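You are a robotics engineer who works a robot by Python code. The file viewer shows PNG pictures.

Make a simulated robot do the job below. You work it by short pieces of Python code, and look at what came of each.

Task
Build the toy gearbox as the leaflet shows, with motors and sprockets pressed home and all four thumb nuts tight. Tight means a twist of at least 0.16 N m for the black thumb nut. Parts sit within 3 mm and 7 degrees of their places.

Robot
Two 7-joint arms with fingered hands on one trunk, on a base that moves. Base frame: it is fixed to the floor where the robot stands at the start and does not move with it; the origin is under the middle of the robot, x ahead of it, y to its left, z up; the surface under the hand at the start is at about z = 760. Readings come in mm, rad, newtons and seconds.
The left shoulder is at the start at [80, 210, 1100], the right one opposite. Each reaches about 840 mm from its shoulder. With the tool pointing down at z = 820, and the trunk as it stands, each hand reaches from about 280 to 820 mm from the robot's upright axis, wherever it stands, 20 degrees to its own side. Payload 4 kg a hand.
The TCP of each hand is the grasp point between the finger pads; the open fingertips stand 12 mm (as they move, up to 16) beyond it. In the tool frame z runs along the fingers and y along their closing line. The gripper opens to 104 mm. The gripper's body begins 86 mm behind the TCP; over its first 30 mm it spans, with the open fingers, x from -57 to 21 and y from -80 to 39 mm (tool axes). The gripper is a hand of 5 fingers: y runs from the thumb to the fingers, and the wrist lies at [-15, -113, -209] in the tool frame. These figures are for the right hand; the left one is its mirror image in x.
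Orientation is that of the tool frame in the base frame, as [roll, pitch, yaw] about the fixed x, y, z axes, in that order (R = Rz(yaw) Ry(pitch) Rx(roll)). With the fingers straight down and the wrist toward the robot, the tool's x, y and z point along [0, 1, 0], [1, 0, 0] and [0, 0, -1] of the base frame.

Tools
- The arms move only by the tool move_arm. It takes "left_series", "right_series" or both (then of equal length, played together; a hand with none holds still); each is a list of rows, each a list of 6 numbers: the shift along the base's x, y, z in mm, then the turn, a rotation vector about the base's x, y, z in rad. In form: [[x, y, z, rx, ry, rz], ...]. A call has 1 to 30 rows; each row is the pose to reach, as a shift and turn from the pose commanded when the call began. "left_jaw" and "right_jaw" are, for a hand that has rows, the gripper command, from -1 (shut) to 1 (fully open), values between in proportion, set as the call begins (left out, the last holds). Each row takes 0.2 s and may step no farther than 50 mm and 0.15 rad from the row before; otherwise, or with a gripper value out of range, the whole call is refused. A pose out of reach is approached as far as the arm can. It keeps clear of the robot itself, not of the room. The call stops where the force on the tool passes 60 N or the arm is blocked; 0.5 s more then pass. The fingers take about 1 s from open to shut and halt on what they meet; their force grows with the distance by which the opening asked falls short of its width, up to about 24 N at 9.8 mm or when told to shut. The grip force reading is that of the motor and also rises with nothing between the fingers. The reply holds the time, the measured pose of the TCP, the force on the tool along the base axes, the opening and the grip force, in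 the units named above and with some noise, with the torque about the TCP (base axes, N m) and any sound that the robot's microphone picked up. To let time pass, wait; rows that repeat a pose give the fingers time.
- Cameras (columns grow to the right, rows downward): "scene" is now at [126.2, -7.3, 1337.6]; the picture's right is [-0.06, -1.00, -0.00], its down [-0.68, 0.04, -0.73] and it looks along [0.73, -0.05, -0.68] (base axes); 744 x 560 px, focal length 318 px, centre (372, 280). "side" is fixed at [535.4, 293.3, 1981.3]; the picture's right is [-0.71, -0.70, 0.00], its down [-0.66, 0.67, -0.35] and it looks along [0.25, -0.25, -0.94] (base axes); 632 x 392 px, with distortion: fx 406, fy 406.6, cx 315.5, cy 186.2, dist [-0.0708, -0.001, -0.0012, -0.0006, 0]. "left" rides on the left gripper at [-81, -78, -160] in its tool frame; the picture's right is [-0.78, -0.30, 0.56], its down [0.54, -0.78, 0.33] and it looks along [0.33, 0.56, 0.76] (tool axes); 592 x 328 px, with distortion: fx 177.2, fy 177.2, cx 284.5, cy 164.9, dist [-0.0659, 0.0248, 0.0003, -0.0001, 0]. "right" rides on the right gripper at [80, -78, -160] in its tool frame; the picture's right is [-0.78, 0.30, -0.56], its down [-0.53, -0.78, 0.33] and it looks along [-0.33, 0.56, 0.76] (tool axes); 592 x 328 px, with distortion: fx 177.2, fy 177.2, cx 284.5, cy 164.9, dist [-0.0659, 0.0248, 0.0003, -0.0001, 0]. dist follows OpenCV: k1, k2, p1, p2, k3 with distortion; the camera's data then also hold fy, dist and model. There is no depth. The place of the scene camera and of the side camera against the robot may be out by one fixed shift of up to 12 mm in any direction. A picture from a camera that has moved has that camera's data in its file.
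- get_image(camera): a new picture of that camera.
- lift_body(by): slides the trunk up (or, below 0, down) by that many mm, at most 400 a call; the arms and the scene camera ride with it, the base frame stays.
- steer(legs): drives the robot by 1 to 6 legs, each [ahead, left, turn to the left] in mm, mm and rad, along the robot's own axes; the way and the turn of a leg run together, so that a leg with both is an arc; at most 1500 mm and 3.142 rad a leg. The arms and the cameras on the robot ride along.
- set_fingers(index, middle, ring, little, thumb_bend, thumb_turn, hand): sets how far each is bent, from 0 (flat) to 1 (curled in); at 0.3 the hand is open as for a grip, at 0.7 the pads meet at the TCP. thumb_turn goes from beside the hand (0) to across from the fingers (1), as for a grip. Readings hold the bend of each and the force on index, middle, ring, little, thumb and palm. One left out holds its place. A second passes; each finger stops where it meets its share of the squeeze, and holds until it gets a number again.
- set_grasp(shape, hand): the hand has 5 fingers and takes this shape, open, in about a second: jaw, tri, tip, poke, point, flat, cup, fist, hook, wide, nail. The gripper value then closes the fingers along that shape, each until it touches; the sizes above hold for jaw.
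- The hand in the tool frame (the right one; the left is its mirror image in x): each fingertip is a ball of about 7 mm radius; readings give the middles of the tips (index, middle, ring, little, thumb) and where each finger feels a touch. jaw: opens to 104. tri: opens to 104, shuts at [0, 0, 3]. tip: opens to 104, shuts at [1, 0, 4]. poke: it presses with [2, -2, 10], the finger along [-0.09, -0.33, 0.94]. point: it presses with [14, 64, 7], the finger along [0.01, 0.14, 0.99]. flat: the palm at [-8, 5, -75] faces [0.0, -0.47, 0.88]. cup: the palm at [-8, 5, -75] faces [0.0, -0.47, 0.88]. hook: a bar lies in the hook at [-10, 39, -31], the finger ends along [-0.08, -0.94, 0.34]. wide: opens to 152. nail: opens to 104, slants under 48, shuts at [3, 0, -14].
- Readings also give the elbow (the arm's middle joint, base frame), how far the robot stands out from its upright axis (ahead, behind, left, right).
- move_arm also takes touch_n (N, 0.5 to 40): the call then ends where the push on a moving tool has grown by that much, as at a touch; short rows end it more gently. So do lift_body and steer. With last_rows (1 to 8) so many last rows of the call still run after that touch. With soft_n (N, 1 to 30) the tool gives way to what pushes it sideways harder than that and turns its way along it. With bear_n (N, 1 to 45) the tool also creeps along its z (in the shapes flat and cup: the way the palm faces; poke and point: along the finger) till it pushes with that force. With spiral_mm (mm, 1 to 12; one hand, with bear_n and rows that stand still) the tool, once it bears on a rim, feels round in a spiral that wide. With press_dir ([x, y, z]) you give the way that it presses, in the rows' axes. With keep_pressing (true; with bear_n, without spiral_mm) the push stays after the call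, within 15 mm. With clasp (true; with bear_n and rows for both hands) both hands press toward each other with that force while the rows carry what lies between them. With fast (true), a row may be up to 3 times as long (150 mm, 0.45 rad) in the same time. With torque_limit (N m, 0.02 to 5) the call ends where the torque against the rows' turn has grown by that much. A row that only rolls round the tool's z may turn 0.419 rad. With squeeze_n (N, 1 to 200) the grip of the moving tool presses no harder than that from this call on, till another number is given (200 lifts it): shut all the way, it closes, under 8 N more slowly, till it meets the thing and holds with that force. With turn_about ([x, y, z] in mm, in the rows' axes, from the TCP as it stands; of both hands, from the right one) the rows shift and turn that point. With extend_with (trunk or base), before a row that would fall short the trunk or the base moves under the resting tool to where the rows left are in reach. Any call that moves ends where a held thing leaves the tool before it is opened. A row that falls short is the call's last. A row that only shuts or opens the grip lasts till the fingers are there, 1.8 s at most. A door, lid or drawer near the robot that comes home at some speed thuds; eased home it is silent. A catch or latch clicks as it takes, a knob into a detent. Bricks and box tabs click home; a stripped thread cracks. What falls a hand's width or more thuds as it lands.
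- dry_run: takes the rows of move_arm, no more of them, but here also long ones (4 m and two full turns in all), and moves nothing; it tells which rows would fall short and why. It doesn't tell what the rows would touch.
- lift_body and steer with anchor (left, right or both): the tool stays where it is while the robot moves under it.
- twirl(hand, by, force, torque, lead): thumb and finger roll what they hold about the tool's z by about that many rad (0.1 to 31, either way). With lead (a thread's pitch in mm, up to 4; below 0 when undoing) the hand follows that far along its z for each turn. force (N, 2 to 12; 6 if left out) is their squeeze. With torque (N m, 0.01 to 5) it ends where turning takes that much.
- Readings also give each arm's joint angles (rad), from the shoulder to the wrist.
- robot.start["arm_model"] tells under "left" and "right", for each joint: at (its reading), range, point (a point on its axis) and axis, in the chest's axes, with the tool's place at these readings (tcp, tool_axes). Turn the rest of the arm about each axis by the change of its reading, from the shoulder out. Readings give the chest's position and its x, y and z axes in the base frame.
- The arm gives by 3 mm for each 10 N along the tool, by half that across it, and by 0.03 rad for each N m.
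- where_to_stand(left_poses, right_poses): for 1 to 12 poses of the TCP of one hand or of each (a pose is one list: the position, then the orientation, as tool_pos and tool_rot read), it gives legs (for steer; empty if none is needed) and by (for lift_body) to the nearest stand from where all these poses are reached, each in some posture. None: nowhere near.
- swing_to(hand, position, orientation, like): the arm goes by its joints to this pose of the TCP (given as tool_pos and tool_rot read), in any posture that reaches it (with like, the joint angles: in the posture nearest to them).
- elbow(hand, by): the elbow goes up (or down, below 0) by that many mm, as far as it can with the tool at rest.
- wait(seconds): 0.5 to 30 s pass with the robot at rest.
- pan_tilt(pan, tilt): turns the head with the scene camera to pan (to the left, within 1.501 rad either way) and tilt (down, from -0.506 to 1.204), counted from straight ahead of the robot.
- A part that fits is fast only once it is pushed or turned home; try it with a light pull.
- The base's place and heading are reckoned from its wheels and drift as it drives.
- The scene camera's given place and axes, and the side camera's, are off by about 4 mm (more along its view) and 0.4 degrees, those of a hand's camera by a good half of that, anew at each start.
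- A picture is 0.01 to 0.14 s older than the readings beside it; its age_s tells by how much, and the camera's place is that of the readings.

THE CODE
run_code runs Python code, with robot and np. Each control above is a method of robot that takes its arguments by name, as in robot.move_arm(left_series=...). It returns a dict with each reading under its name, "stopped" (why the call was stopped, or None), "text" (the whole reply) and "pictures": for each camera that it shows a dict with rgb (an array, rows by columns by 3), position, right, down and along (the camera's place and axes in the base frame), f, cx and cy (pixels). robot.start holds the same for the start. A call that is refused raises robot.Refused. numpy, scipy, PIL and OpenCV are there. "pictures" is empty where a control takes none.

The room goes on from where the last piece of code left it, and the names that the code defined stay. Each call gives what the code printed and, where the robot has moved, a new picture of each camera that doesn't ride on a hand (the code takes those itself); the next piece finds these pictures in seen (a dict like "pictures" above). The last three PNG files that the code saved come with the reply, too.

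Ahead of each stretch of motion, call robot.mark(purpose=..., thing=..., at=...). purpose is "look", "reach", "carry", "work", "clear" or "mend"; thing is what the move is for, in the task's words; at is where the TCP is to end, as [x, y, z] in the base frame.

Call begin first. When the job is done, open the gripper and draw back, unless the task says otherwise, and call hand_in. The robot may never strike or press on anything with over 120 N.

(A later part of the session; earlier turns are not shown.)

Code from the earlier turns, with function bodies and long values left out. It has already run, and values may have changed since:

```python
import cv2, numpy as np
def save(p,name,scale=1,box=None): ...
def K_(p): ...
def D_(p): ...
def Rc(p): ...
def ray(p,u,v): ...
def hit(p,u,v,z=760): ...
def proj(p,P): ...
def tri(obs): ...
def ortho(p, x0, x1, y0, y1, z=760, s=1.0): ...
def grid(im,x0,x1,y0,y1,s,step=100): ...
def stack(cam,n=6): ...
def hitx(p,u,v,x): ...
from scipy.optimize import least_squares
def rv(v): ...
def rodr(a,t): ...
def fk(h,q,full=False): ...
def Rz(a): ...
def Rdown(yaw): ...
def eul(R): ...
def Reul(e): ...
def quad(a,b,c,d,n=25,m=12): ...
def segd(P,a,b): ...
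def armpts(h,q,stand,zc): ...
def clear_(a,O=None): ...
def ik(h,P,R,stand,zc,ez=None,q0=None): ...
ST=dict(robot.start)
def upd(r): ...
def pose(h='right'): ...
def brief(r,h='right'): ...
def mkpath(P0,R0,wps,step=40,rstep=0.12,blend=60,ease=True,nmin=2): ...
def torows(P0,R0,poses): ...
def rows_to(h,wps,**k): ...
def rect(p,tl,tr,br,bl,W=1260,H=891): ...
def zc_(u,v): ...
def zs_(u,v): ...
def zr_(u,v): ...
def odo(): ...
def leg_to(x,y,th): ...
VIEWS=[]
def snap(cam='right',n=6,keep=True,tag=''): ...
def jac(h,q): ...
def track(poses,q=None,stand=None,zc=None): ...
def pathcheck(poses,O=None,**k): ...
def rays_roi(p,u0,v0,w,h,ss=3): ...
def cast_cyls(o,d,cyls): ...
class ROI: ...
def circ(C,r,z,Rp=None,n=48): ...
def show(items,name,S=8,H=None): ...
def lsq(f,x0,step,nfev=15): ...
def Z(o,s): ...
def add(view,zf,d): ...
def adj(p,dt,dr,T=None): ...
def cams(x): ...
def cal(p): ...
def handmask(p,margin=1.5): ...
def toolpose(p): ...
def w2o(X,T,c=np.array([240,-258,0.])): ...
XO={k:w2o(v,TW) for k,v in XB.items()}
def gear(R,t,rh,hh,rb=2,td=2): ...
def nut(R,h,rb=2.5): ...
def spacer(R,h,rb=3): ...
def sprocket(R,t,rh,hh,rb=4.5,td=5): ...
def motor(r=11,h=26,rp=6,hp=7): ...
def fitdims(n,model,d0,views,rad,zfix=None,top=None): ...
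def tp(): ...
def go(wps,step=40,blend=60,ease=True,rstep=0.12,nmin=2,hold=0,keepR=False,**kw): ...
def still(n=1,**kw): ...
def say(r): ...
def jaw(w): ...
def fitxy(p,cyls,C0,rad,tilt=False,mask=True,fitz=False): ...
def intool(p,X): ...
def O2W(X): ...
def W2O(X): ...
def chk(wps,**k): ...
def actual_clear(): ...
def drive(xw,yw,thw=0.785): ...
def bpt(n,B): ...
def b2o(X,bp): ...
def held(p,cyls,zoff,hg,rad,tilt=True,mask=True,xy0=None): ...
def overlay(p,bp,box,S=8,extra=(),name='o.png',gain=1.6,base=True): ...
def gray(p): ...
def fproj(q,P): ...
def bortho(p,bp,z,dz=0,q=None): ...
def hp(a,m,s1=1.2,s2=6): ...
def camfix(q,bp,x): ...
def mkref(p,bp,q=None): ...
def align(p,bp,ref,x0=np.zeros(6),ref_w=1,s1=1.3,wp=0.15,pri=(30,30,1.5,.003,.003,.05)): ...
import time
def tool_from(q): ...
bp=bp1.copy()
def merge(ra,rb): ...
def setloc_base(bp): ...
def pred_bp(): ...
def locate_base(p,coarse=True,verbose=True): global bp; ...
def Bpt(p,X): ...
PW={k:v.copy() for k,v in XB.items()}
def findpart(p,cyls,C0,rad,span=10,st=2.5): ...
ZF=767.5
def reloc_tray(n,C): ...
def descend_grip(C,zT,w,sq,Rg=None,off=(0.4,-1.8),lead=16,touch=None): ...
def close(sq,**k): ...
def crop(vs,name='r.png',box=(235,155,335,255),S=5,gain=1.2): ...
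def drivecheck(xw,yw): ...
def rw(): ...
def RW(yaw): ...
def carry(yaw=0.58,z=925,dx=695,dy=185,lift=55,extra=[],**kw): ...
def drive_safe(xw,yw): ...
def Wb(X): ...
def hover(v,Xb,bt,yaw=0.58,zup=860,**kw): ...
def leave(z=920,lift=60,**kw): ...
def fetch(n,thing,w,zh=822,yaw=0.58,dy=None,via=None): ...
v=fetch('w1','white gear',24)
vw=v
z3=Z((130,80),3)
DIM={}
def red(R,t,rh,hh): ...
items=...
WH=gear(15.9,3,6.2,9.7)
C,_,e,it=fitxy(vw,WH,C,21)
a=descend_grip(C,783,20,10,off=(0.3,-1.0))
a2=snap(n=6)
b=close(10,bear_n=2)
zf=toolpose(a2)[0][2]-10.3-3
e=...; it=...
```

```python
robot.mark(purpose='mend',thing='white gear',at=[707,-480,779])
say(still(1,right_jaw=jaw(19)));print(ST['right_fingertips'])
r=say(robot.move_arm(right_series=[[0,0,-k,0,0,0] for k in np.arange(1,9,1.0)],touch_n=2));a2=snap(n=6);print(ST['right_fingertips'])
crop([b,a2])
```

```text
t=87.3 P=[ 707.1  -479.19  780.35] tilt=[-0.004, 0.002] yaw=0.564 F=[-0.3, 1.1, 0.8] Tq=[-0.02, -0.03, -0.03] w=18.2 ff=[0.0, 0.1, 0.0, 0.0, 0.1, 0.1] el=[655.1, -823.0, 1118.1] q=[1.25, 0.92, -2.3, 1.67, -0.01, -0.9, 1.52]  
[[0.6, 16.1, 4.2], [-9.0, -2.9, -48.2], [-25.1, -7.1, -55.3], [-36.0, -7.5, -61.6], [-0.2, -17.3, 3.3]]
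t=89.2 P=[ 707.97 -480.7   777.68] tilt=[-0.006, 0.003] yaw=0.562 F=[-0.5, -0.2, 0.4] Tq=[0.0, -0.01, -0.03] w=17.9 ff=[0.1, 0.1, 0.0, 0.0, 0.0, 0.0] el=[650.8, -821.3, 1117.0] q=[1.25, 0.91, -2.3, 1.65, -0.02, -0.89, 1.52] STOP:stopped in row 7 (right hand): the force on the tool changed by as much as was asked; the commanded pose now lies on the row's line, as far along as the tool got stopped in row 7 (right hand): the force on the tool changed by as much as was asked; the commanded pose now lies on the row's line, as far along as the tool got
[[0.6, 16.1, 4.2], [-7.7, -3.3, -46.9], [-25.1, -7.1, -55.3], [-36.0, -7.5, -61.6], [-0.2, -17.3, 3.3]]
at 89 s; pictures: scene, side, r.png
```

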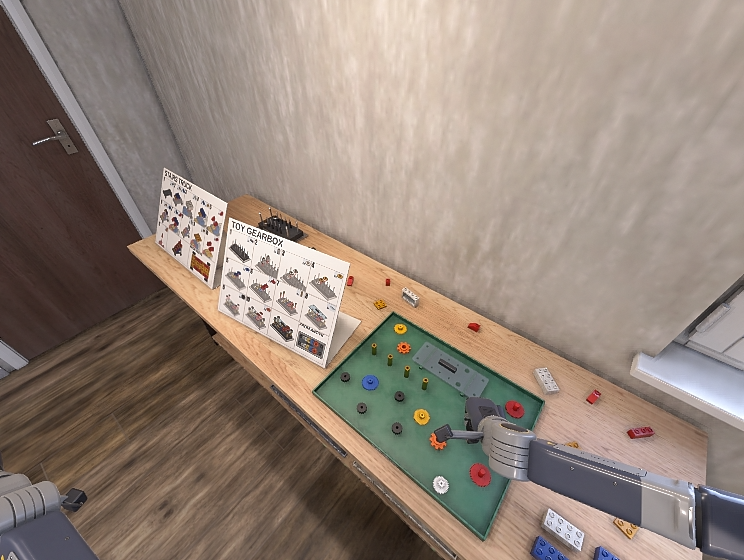

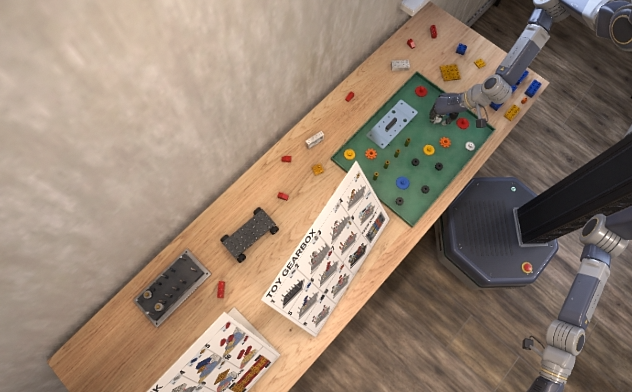

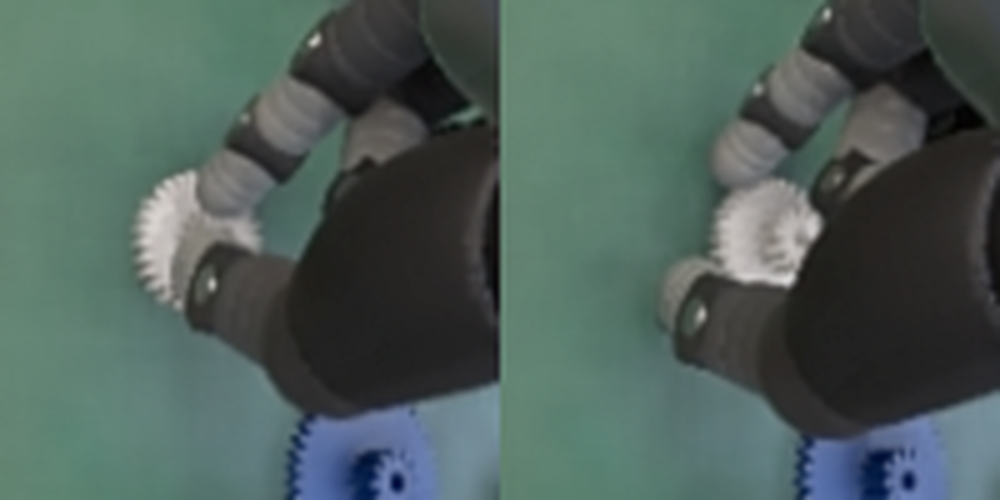

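```python
P,R=tp();print(P)
C2,_,e,it=findpart(a2,WH,np.r_[(P+R@[-20,8,0])[:2],767],20);print(C2,intool(a2,C2),e)
robot.mark(purpose='mend',thing='white gear',at=[C2[0],C2[1],800])
say(go([(P+[0,0,22],R),(np.r_[C2[:2],806],RW(0.58))],step=15,blend=10,right_jaw=jaw(26)))
v=snap(n=10);C,_,e,it2=findpart(v,WH,C2,21);print(C,intool(v,C),e)
show([it,it2],'f.png',H=250);crop([a2,v],box=(215,150,335,270),S=5)
```

```text
[ 707.97 -480.7   777.68]
[ 720.91 -493.24  767.  ] [-17.57   4.31  10.56] 7.766181721832219
t=90.4 P=[ 720.48 -492.14  804.99] tilt=[0.003, 0.008] yaw=0.562 F=[-0.2, 0.2, 0.1] Tq=[0.04, 0.02, -0.01] w=24.8 ff=[0.0, 0.0, 0.0, 0.0, 0.0, 0.0] el=[660.4, -838.8, 1138.1] q=[1.3, 0.99, -2.29, 1.74, 0.04, -0.89, 1.48]  
[ 720.5  -492.63  767.  ] [-0.6  -0.48 37.99] 8.448595902732405
at 90 s; pictures: scene, side, f.png, r.png
```

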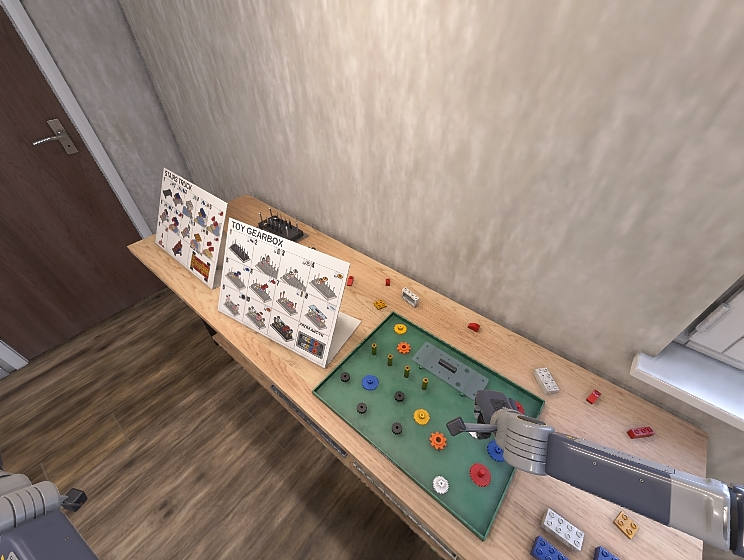

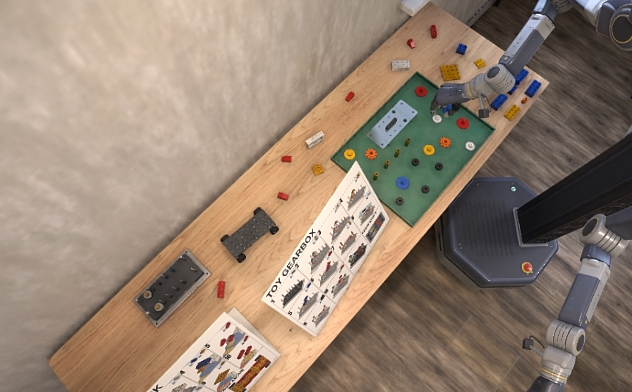

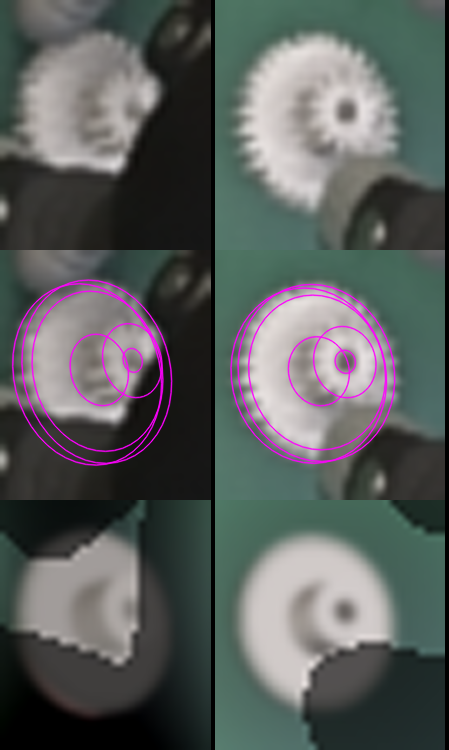

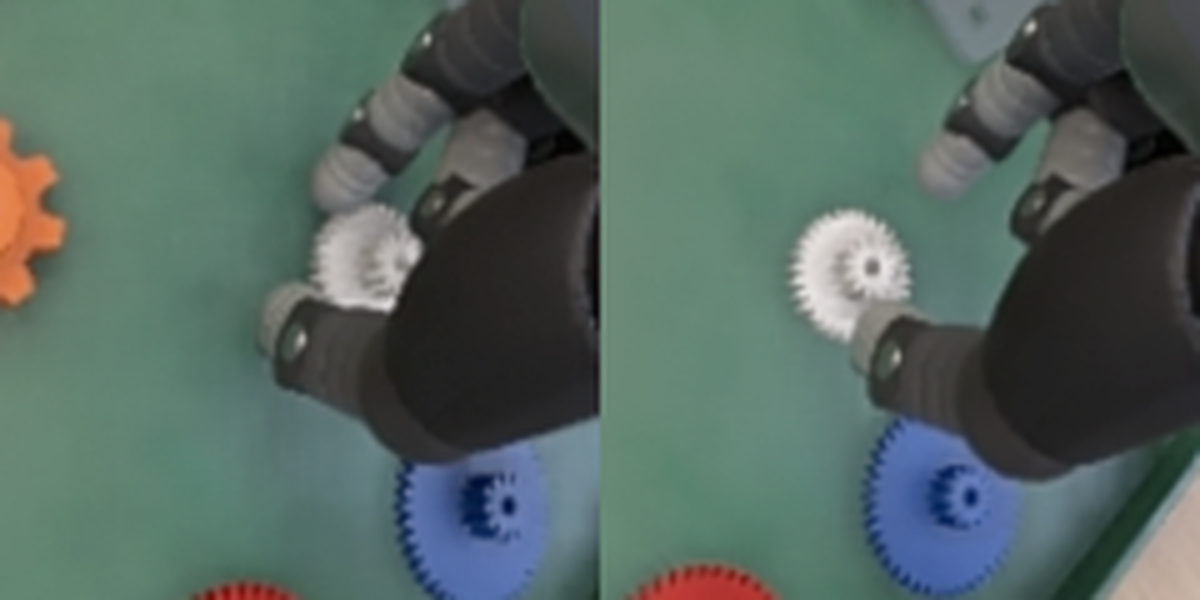

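```python
ZF=767.3
robot.mark(purpose='reach',thing='white gear',at=[C[0],C[1],781.2])
a=descend_grip(C,781.2,20,10,off=(0.5,-1.2),lead=12)
b=close(10)
crop([a,b]);items=[]
for p in(a,b): C2,_,e,it=fitxy(p,WH,np.r_[C[:2],ZF],20);print(C2,intool(p,C2),e);items.append(it)
show(items,'f.png',H=220)
```

```text
t=91.5 P=[ 721.63 -493.83  780.23] tilt=[-0.0, -0.009] yaw=0.561 F=[0.3, -0.3, 0.7] Tq=[-0.02, -0.04, -0.02] w=20.3 ff=[0.0, 0.0, 0.1, 0.0, 0.0, 0.0] el=[655.9, -832.1, 1125.9] q=[1.29, 0.95, -2.3, 1.66, 0.01, -0.86, 1.49]  
[1.3, 15.1, 2.3] [-0.1, -17.4, 3.1] part in tool [ 1.71 -0.24 13.23]
t=92.6 P=[ 721.61 -493.69  780.52] tilt=[-0.0, -0.009] yaw=0.561 F=[0.3, -0.3, 0.7] Tq=[-0.01, -0.03, 0.01] w=9.0 ff=[6.7, 0.0, 0.0, 0.0, 6.8, 0.0] el=[655.9, -832.1, 1125.9] q=[1.29, 0.95, -2.3, 1.66, 0.01, -0.86, 1.49]  
[0.9, 9.9, 4.5] [0.0, -9.8, 3.4]
[ 719.41 -492.47  767.3 ] [ 2.43 -1.08 12.93] 9.250949500229199
[ 719.74 -491.51  767.3 ] [ 2.93 -0.35 13.2 ] 6.196226215960485
at 93 s; pictures: scene, side, r.png, f.png
```

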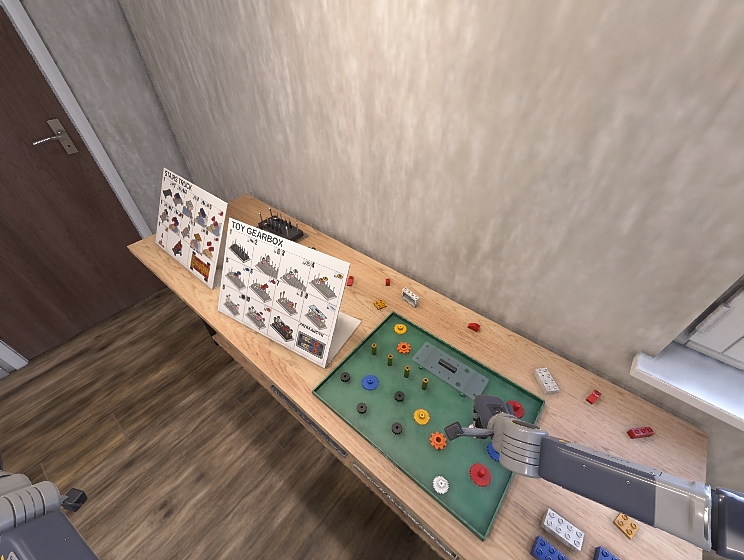

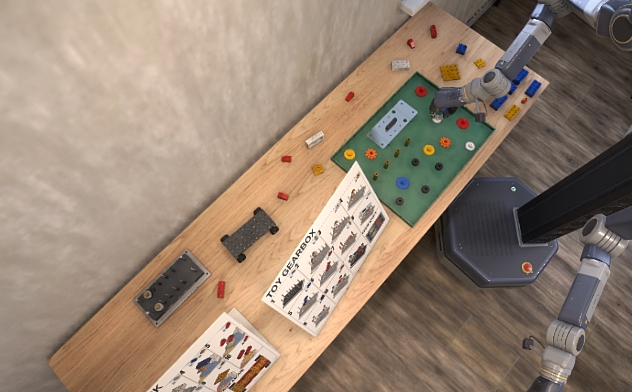

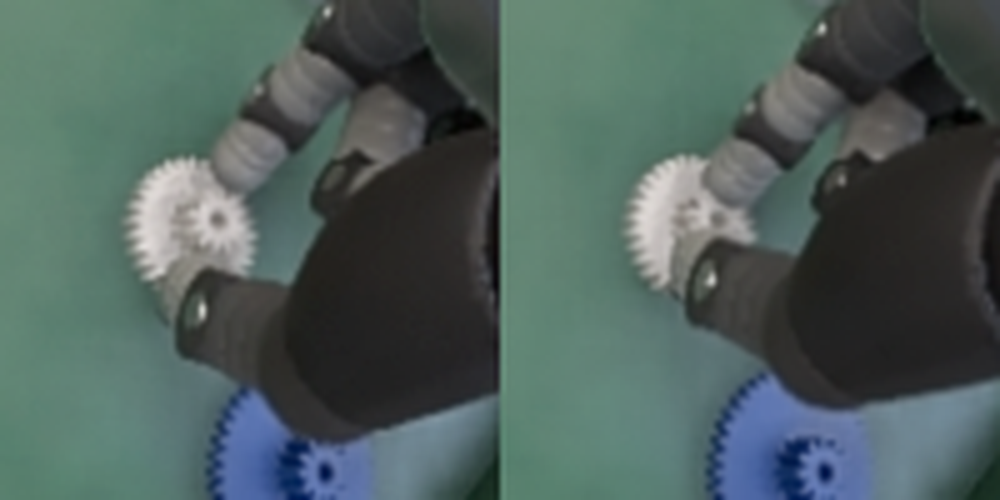

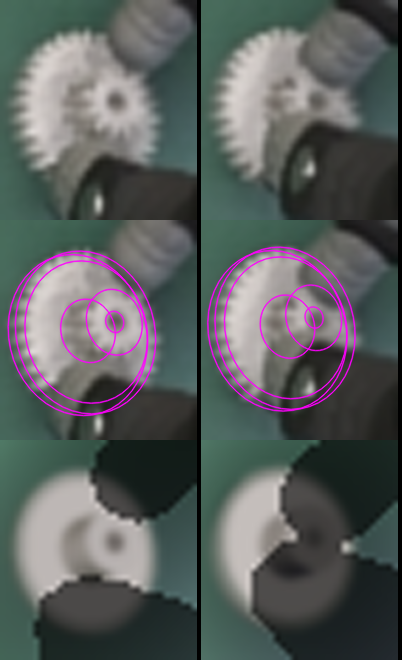

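```python
robot.mark(purpose='carry',thing='white gear',at=list(W2O(Wb([25,39.1,815]))))
carry(z=915);vc=snap(n=6);drive_safe(245,362)
v=snap(n=10,tag='base w1');locate_base(v)
bt,ax,it=held(v,WH,3.7,9.5,20,tilt=False);bt2,ax,it2=held(v,WH,3.7,9.5,20)
show([it,it2],'f.png',H=220);crop([b,vc,v])
```

```text
minclear 288 cam row 9/10; end q [ 0.87  1.38 -1.94  1.12  1.07 -0.64  0.81] elbow [ 734.27 -744.21 1242.65]
t=93.6 P=[ 721.71 -493.52  803.37] tilt=[0.0, -0.008] yaw=0.562 F=[-0.5, -0.2, 0.4] Tq=[0.03, 0.0, 0.04] w=0.1 ff=[0.0, 0.1, 0.0, 0.0, 0.1, 0.1] el=[660.8, -837.2, 1138.2] q=[1.29, 1.0, -2.28, 1.73, 0.06, -0.9, 1.47] STOP:stopped in row 3 (right hand): the held thing left the tool; the commanded pose is now the measured one stopped in row 3 (right hand): the held thing left the tool; the commanded pose is now the measured one
drive clearance (np.float64(-43.25437746952057), 'hand')
Traceback (most recent call last):
  File "code47", line 3, in <module>
    carry(z=915);vc=snap(n=6);drive_safe(245,362)
                              ~~~~~~~~~~^^^^^^^^^
  File "code35", line 15, in drive_safe
    c=drivecheck(xw,yw);print('drive clearance',c);assert c[0]>30
                                                          ^^^^^^^
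AssertionError
at 94 s; pictures: scene, side
```

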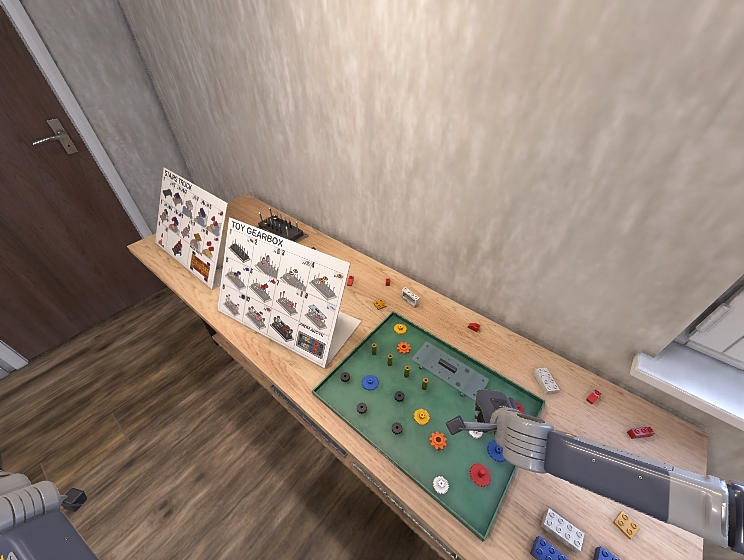

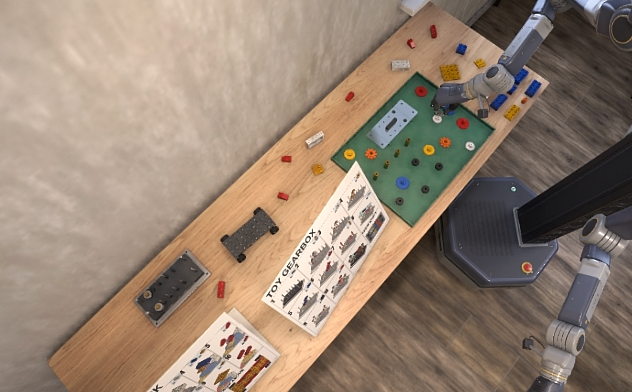

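```python
TV=[p for p in VIEWS if p['cam']=='right' and abs(p['odo'][1]+594.4)<3];print([(p['tag'],round(toolpose(p)[0][2],1),round(p['tool'][0][2],1)) for p in TV])
crop([TV[-1]],box=(170,130,350,300),S=5)
def mvba(TV,ref=0,zlo=755,zhi=812,npts=400,region=None):
    q0=cal(TV[ref]);g0=TV[ref]['rgb'].mean(2).astype(np.uint8);m=cv2.erode(handmask(TV[ref],4),np.ones((9,9),np.uint8))
    pts=cv2.goodFeaturesToTrack(g0,npts,0.01,5,mask=m)[:,0];X=np.array([hit(q0,u,v,770) for u,v in pts]);ok=(np.linalg.norm(X[:,:2]-q0['position'][:2],axis=1)<330)&(X[:,0]<1000)&(X[:,0]>540);pts,X=pts[ok],X[ok]
    obs=[]
    H,W=g0.shape;U,V=np.meshgrid(np.arange(W,dtype=np.float32),np.arange(H,dtype=np.float32));d=rays_roi(q0,0,0,W,H,1)@Rc(q0);Pz=q0['position']+d*((770-q0['position'][2])/np.minimum(d[:,2],-1e-3))[:,None]
    for i,p in enumerate(TV):
        if i==ref: obs+=[(i,j,pts[j]) for j in range(len(pts))];continue
        q=cal(p);uv=fproj(q,Pz).astype(np.float32);mu,mv=uv[:,0].reshape(H,W),uv[:,1].reshape(H,W)
        w=cv2.remap(p['rgb'].mean(2).astype(np.uint8),mu,mv,cv2.INTER_CUBIC);mk=cv2.erode(cv2.remap(handmask(p,4),mu,mv,cv2.INTER_NEAREST),np.ones((13,13),np.uint8))
        p1,st,er=cv2.calcOpticalFlowPyrLK(g0,w,pts[:,None],None,winSize=(11,11),maxLevel=1);pb,_,_=cv2.calcOpticalFlowPyrLK(w,g0,p1,None,winSize=(11,11),maxLevel=1)
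        for j in range(len(pts)):
            u,v=p1[j,0]
            if st[j] and 2<u<W-2 and 2<v<H-2 and mk[int(v),int(u)] and np.linalg.norm(pb[j,0]-pts[j])<.15 and er[j]<9: obs.append((i,j,proj(q,hit(q0,u,v,770))[0]))
    cnt=np.bincount([j for _,j,_ in obs],minlength=len(pts));keep=np.where(cnt>=4)[0];idx={j:k for k,j in enumerate(keep)};obs=[(i,idx[j],uv) for i,j,uv in obs if j in idx];X=X[keep]
    n=len(TV);byv=[([j for i2,j,_ in obs if i2==i],np.array([uv for i2,j,uv in obs if i2==i])) for i in range(n)];Q=[cal(p) for p in TV];sg=np.array([.7,.7,.7,.0015,.0015,.0015])
    def cam(i,x):
        o=dict(Q[i]);o['position']=Q[i]['position']+x[:3];o['right'],o['down'],o['along']=Rc(Q[i])@rv(x[3:]).T;return o
    def f(x):
        c=x[:6*n].reshape(n,6);P=x[6*n:].reshape(-1,3);return np.concatenate([((fproj(cam(i,c[i]*sg),P[js])-uv)/0.15).ravel() for i,(js,uv) in enumerate(byv) if len(js)]+[c.ravel(),(P[:,2]-770)/30])
    s=least_squares(f,np.r_[np.zeros(6*n),X.ravel()],loss='soft_l1',max_nfev=25)
    c=s.x[:6*n].reshape(n,6)*sg;return [cam(i,c[i]) for i in range(n)],s.x[6*n:].reshape(-1,3),c,[len(b[0]) for b in byv]
t=time.time();QQ,XX,cc,ns=mvba(TV);print(time.time()-t,ns)
for p,q,c in zip(TV,QQ,cc): print(p['tag'],toolpose(p)[0],'->',tool_from(q)[0],c[3:]*1000)
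```

```text
[('w1 hover', np.float64(822.8), np.float64(823.0)), ('pre', np.float64(782.5), np.float64(784.0)), ('', np.float64(781.7), np.float64(781.4)), ('held', np.float64(783.1), np.float64(781.7)), ('', np.float64(777.7), np.float64(776.1)), ('', np.float64(805.0), np.float64(805.6)), ('pre', np.float64(780.2), np.float64(781.2)), ('held', np.float64(780.5), np.float64(781.4)), ('', np.float64(803.4), np.float64(802.6))]
7.297657012939453 [87, 80, 80, 61, 51, 79, 60, 58, 81]
w1 hover [ 704.29 -475.98  822.82] -> [ 703.4  -476.53  823.21] [ 0.56 -2.19  0.75]
pre [ 707.69 -479.4   782.45] -> [ 707.85 -479.86  783.14] [-0.88 -0.16 -0.2 ]
 [ 708.01 -480.    781.67] -> [ 708.06 -479.65  781.44] [0.67 1.66 0.65]
held [ 706.2  -479.04  783.07] -> [ 707.02 -479.02  781.9 ] [ 0.75  1.38 -0.32]
 [ 707.97 -480.7   777.67] -> [ 707.63 -480.12  776.64] [-0.44 -0.27  0.33]
 [ 720.48 -492.15  805.  ] -> [ 720.66 -492.14  805.  ] [-1.53 -0.21 -0.82]
pre [ 721.62 -493.83  780.24] -> [ 722.07 -493.79  780.56] [ 0.18  0.01 -0.06]
held [ 721.6  -493.69  780.52] -> [ 722.08 -493.67  780.82] [ 0.26 -0.04 -0.05]
 [ 721.71 -493.52  803.36] -> [ 721.94 -492.85  804.06] [ 0.33 -0.74 -0.5 ]
at 94 s; pictures: r.png
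```

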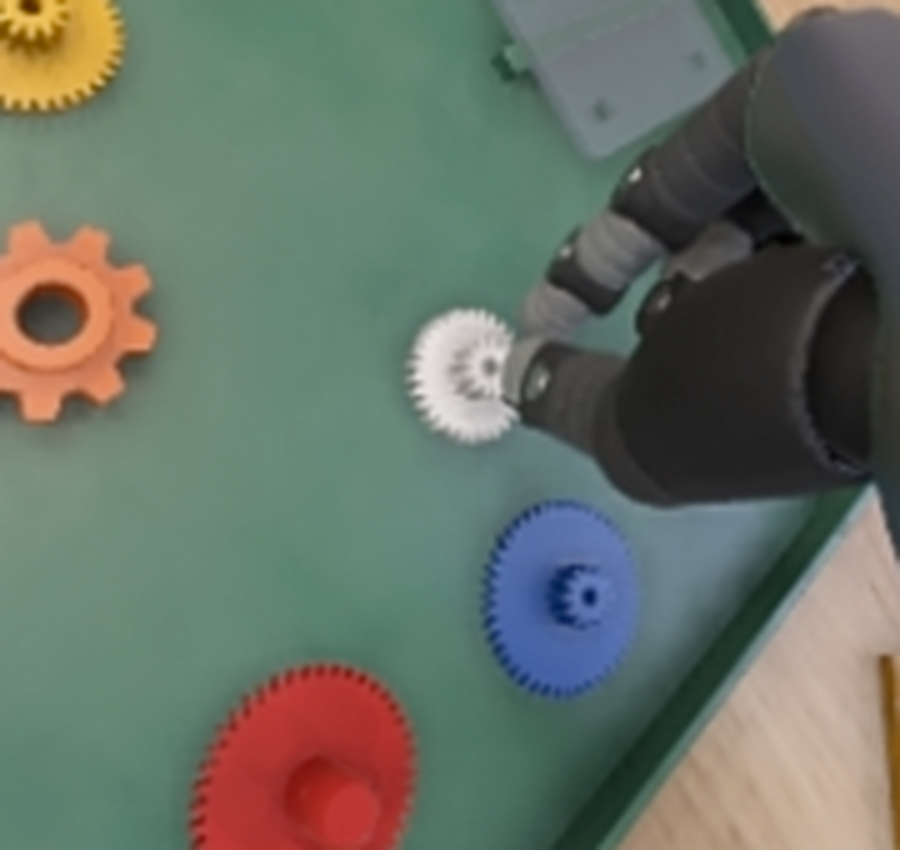

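```python
def fitmv(model,d0,C0,rad,idx,Q=None,T=None):
    Q=QQ if Q is None else Q;T=TV if T is None else T
    rois=[ROI(dict(Q[i]),np.array(C0)+[0,0,6],rad,mask=handmask(T[i])) for i in idx];rois=[r for r in rois if r.w>10 and r.h>10]
    x,e=lsq(lambda x:np.concatenate([r.resid(model(*x[3:]),x[:3]) for r in rois]),np.r_[C0,d0],.3,25);return x,e,[(r,model(*x[3:]),x[:3],None) for r in rois]
def gear3(R,rh,hh): return gear(R,3,rh,hh)
def spr(R,t,rh,hh,rb): return sprocket(R,t,rh,hh,rb)
items=[]
for n,m,d0,C0,rad,idx in [('w1',gear3,[16,6,9.5],[707,-480,766],21,[0,1,2]),('w1b',gear3,[16,6,9.5],[720.5,-492.6,766],21,[5,6,8]),('y2',gear3,[20,7,9.5],[669.5,-379,766],25,[0,1,5,8]),('b2',gear3,[22,7,9.5],[714,-547,766],27,[0,2,5,6,8]),('k2',spr,[20,4,10,4,6],[647,-437,766],25,[0,1,5,8]),('n3',nut,[12,10,3],[675,-309,766],18,[0,1,5,8])]:
    x,e,it=fitmv(m,d0,C0,rad,idx);print(n,x,round(e,1));items+=it[:1]+it[-1:]
show(items,'f.png',H=150)
```

```text
w1 [ 709.15 -481.14  762.26   16.13    7.16   10.88] 9.0
w1b [ 720.87 -492.77  766.05   15.65    6.56   10.75] 8.8
y2 [ 669.95 -378.46  764.31   19.7     7.02    9.59] 10.6
b2 [ 714.  -547.   766.    22.     7.     9.5] 6.3
k2 [ 647.03 -437.49  767.32   19.55    1.6    10.46    4.83    6.09] 16.7
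n3 [ 675.21 -307.82  764.02   12.18   12.22    3.09] 7.3
at 94 s; pictures: f.png
```

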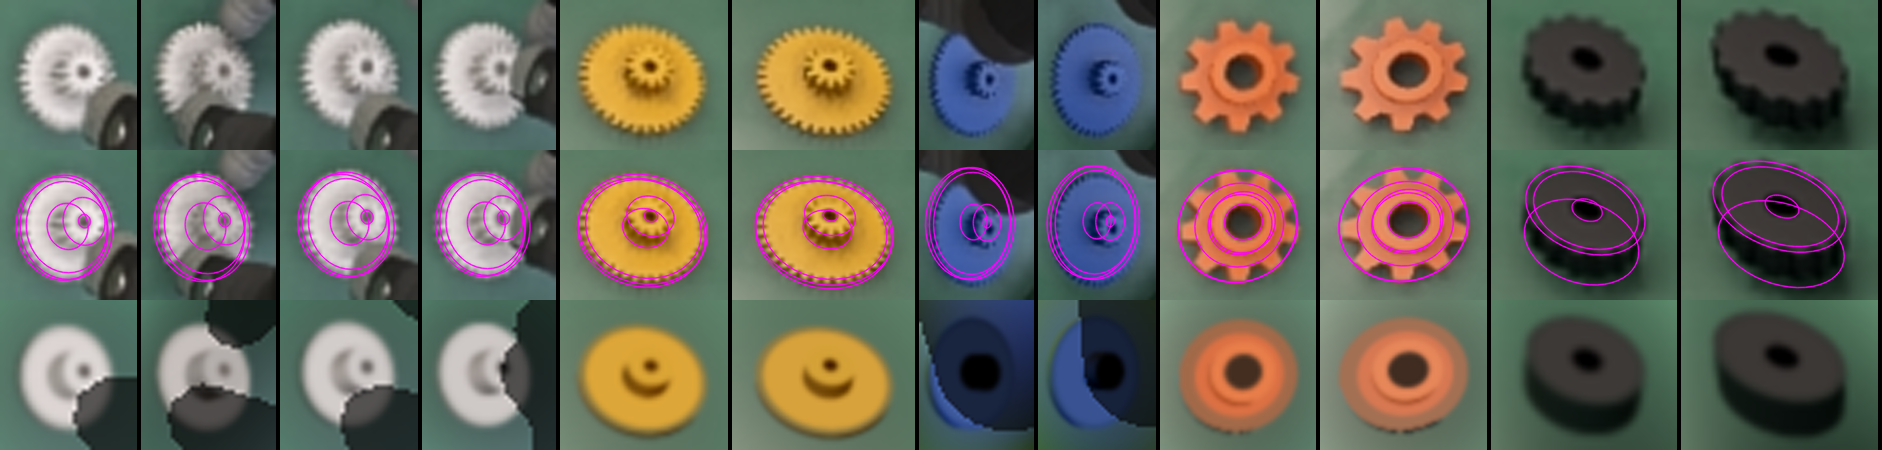

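```python
ZF=763.5;WH=gear(16,3,6.6,10);YE=gear(19.8,3,6.9,10);BL=gear(21.8,3,6.9,10)
v=TV[-1];dzv=tool_from(QQ[-1])[0][2]-toolpose(v)[0][2]
C,_,e,it=findpart(v,WH,np.r_[723,-494,ZF-dzv],21,span=5);print(C,e)
robot.mark(purpose='mend',thing='white gear',at=[C[0],C[1],777.6])
say(still(1,right_jaw=jaw(20)))
a=descend_grip(C,777.7-dzv,20,10,off=(0.5,-0.5),lead=12)
C2,_,e,it=fitxy(a,WH,np.r_[C[:2],ZF],20);print(C2,intool(a,C2),e)
QQ,XX,cc,ns=mvba(TV+[a]);print(tool_from(QQ[-1])[0],tool_from(QQ[4])[0]);crop([a])
```

```text
[ 721.88 -493.96  762.8 ] 8.846738482954356
t=94.8 P=[ 721.39 -493.55  803.08] tilt=[-0.0, -0.008] yaw=0.562 F=[-0.3, 0.1, -0.6] Tq=[0.01, -0.02, 0.01] w=17.6 ff=[0.1, 0.0, 0.0, 0.0, 0.0, 0.1] el=[660.8, -837.2, 1138.2] q=[1.29, 1.0, -2.28, 1.73, 0.06, -0.9, 1.47]  
t=95.9 P=[ 723.57 -494.5   778.27] tilt=[-0.001, 0.005] yaw=0.563 F=[-0.6, -0.2, 1.1] Tq=[-0.05, 0.02, 0.01] w=18.0 ff=[0.2, 0.1, 0.1, 0.0, 0.9, 0.0] el=[650.0, -836.0, 1124.3] q=[1.3, 0.94, -2.31, 1.65, -0.0, -0.83, 1.49]  
[0.4, 16.3, 4.5] [0.3, -18.1, 3.4] part in tool [ 1.27 -1.18 15.48]
[ 722.48 -493.66  763.5 ] [ 1.21 -0.51 14.78] 8.929182505965112
[ 723.87 -493.58  777.51] [ 708.01 -479.89  776.59]
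at 96 s; pictures: scene, side, r.png
```

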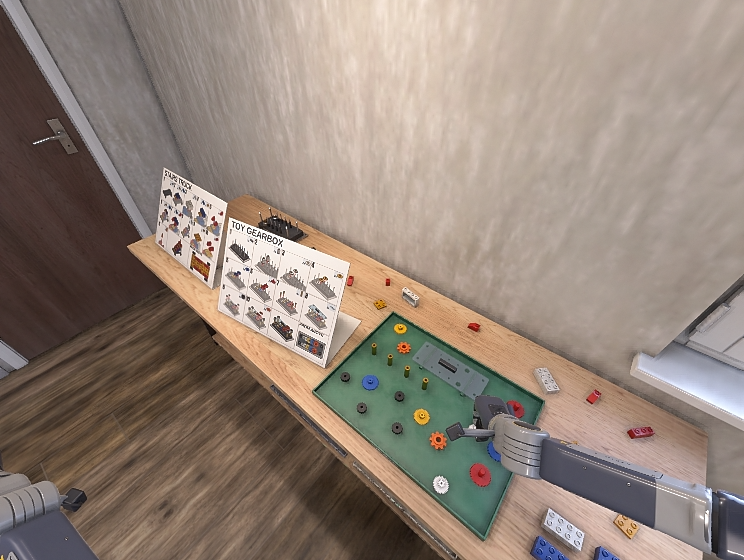

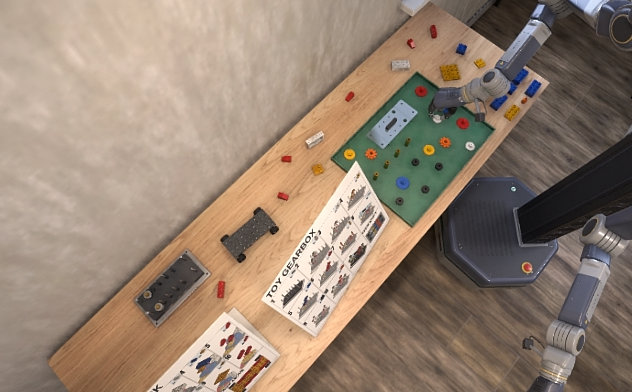

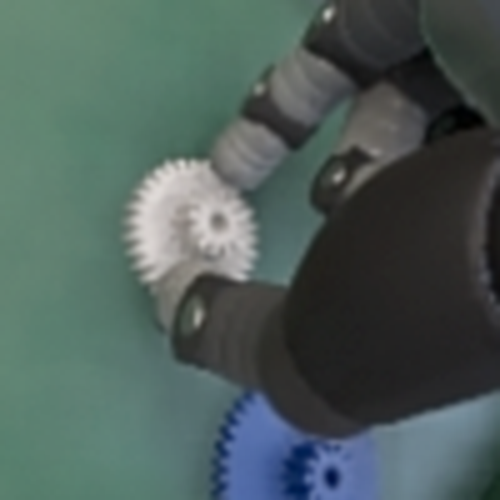

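```python
b=close(10);crop([a,b])
C2,_,e,it=fitxy(b,WH,np.r_[C[:2],toolpose(b)[0][2]-13.9],20);print(C2,intool(b,C2),e)
```

```text
t=96.6 P=[ 723.54 -494.35  779.01] tilt=[-0.001, 0.006] yaw=0.561 F=[-0.1, 0.8, 2.4] Tq=[-0.01, 0.0, 0.0] w=2.9 ff=[3.5, 0.1, 0.0, 0.1, 3.3, 0.0] el=[653.8, -835.8, 1123.9] q=[1.3, 0.94, -2.31, 1.65, -0.0, -0.84, 1.49]  
[0.6, 11.8, 4.9] [-1.3, -12.4, 3.6]
[ 721.47 -493.27  765.11] [ 1.93 -1.22 13.91] 7.4478510066516765
at 97 s; pictures: scene, side, r.png
```

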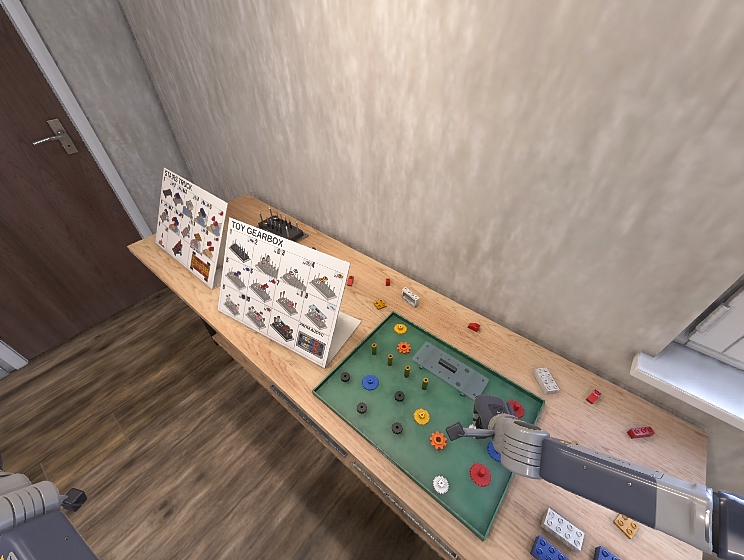

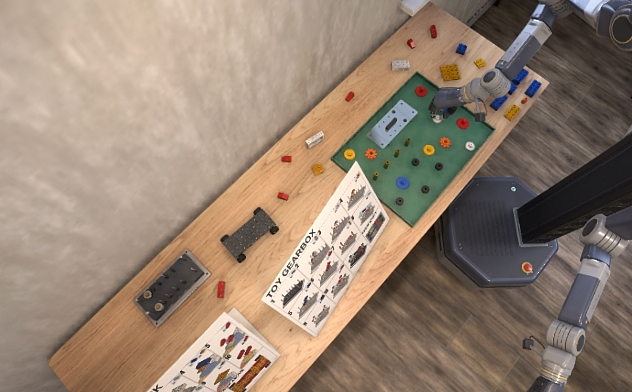

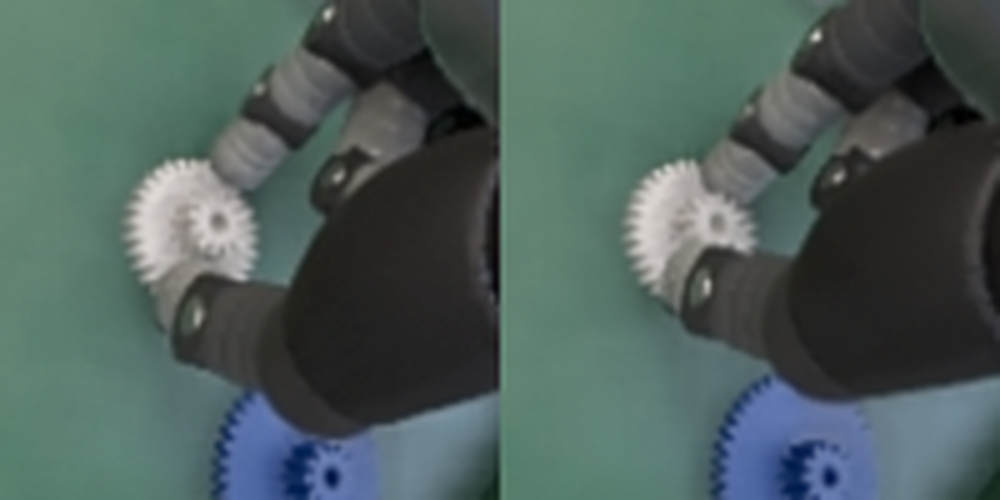

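```python
def go(wps,step=40,blend=60,ease=True,rstep=0.12,nmin=2,hold=0,pre=0,strict=True,**kw):
    P0,R0=tp();poses=mkpath(P0,R0,wps,step=step,blend=blend,ease=ease,rstep=rstep,nmin=nmin)
    rows=torows(P0,R0,poses)
    if pre: f0=np.array(rows[0]);rows=[list(map(float,f0*k)) for k in ([0.0,0.25] if pre==2 else [0.25])]+rows
    rows+=[rows[-1]]*hold
    r=robot.move_arm(right_series=rows,**kw);upd(r)
    if r['stopped'] and strict and 'touch_n' not in kw: say(r);raise RuntimeError(r['stopped'])
    return r
robot.mark(purpose='carry',thing='white gear',at=list(W2O(Wb([25,39.1,815]))))
carry(z=915,pre=2);vc=snap(n=8);print(ST['right_fingertips'])
bt,ax,it=held(vc,WH,3.9,10,20,tilt=False);bt2,ax,it2=held(vc,WH,3.9,10,20)
show([it,it2],'f.png',H=220);crop([b,vc])
```

```text
minclear 288 cam row 9/10; end q [ 0.86  1.39 -1.96  1.11  1.08 -0.62  0.81] elbow [ 734.07 -742.32 1246.36]
t=100.3 P=[ 941.28 -422.99  913.38] tilt=[0.004, -0.004] yaw=0.561 F=[0.8, 0.1, -1.0] Tq=[-0.06, 0.03, -0.02] w=10.2 ff=[4.3, 0.0, 0.0, 0.0, 4.5, 0.0] el=[735.2, -748.5, 1246.8] q=[0.88, 1.39, -1.94, 1.14, 1.03, -0.64, 0.84]  
[[0.8, 12.6, 4.5], [-7.9, -3.1, -57.2], [-24.9, -5.1, -64.1], [-36.9, -6.5, -68.8], [-0.2, -13.3, 2.9]]
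held: grip pt tool [ 2.7  -0.9   3.89] tips mid [ 0.3  -0.35  3.7 ] bottom tool [ 2.75 -0.91 13.89] axis world [0.0, 0.0] rms 9.8
held: grip pt tool [-1.69 -0.49  3.91] tips mid [ 0.3  -0.35  3.7 ] bottom tool [-0.27 -0.3  13.81] axis world [0.055, -0.127] rms 9.8
at 100 s; pictures: scene, side, f.png, r.png
```

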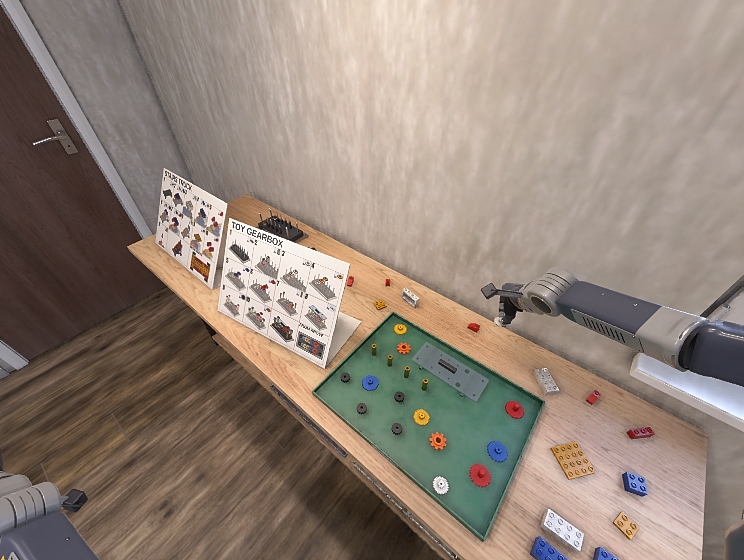

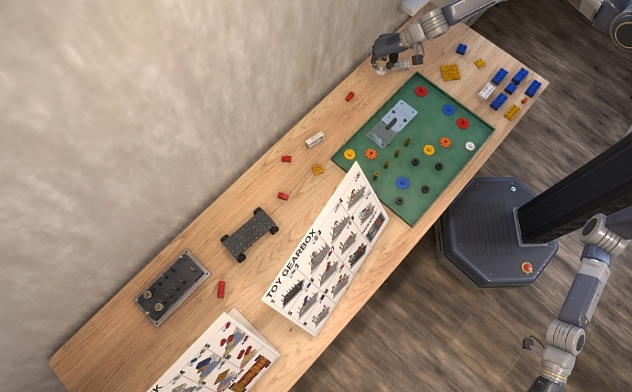

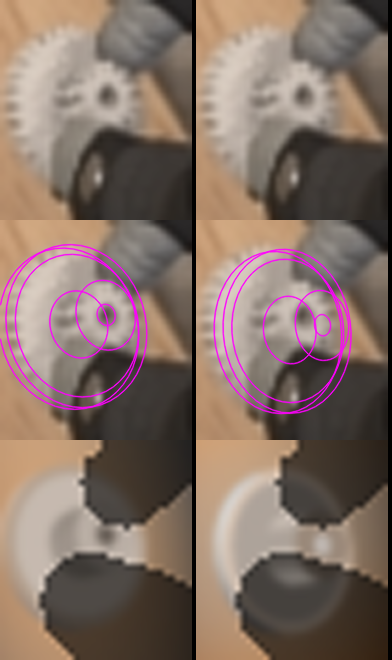

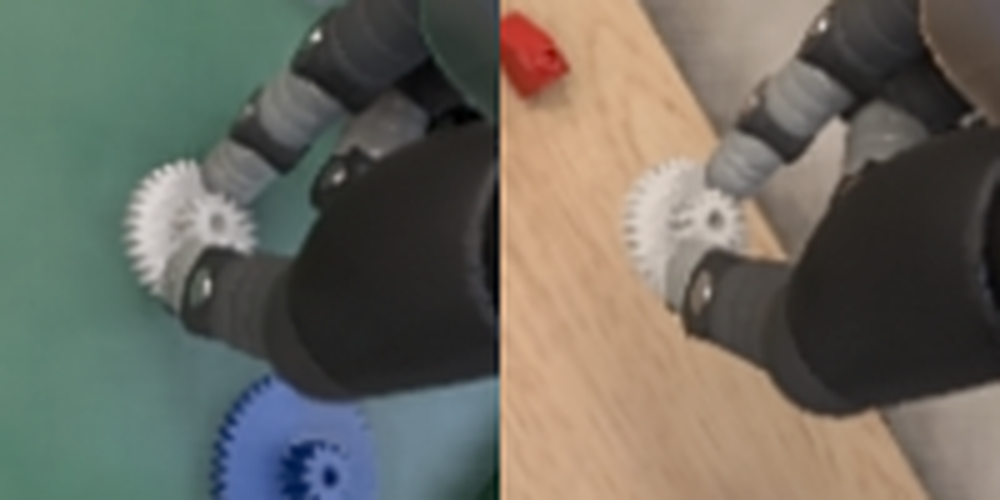

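```python
drive_safe(245,362)
v=snap(n=10,tag='base w1');locate_base(v)
bt,ax,it=held(v,WH,3.9,10,20,tilt=False)
hover(v,[25,39.1,841],bt,zup=845)
v=snap(n=12,tag='w1 hover');locate_base(v,False)
bt,ax,it=held(v,WH,3.9,10,20,tilt=False);P,R=toolpose(v);Cb=P+R@bt;print('err',Bpt(v,[25,39.1,834])-Cb)
overlay(v,bp,(205,150,335,280),7,[(circ(Cb,16,3),(255,0,255)),(circ(Cb,2,13),(255,0,255)),(circ(Cb,2,0),(255,0,0))],gain=1.5);
```

```text
drive clearance (np.float64(56.522505737843204), 'cam')
leg [669.18 673.76   0.  ] odo [253.3, 335.6, 0.778] world [236.53 342.31] 0.796 None
t=105.8 P=[955.61 519.96 915.39] tilt=[0.003, -0.002] yaw=0.572 F=[0.5, -1.4, 0.9] Tq=[-0.05, -0.04, -0.01] w=10.2 ff=[4.4, 0.1, 0.1, 0.0, 4.7, 0.1] el=[753.2, 194.9, 1241.5] q=[0.88, 1.38, -1.94, 1.14, 1.03, -0.64, 0.84]  
base: shift from prediction [-8.17 14.88] dth 0.0054 dz 1.8 tilt [ 1.93 -1.76] corr 0.971
held: grip pt tool [ 2.08 -1.95  3.89] tips mid [ 0.3  -0.35  3.7 ] bottom tool [ 2.11 -1.97 13.89] axis world [0.0, 0.0] rms 9.4
minclear 91 fore row 4/5; end q [ 0.74  1.25 -1.94  0.86  1.08 -0.53  0.74] elbow [ 746.95  236.19 1205.13]
t=107.4 P=[971.96 538.06 856.53] tilt=[0.003, -0.004] yaw=0.571 F=[-0.6, 1.1, 0.3] Tq=[-0.02, 0.02, -0.02] w=10.2 ff=[4.4, 0.0, 0.1, 0.0, 4.6, 0.0] el=[748.5, 232.3, 1206.8] q=[0.75, 1.26, -1.94, 0.88, 1.05, -0.54, 0.76]  
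{'up': 131, 'fore': 92, 'wr': 92, 'hand': 112, 'cam': 101}
base: shift from prediction [1.52 0.41] dth -0.0004 dz 1.06 tilt [-1.7  -0.31] corr 0.966
held: grip pt tool [ 2.25 -2.25  3.89] tips mid [ 0.3  -0.35  3.7 ] bottom tool [ 2.3  -2.25 13.89] axis world [0.0, 0.0] rms 8.3
err [ 0.63  1.64 -7.63]
at 107 s; pictures: scene, side, o.png
```

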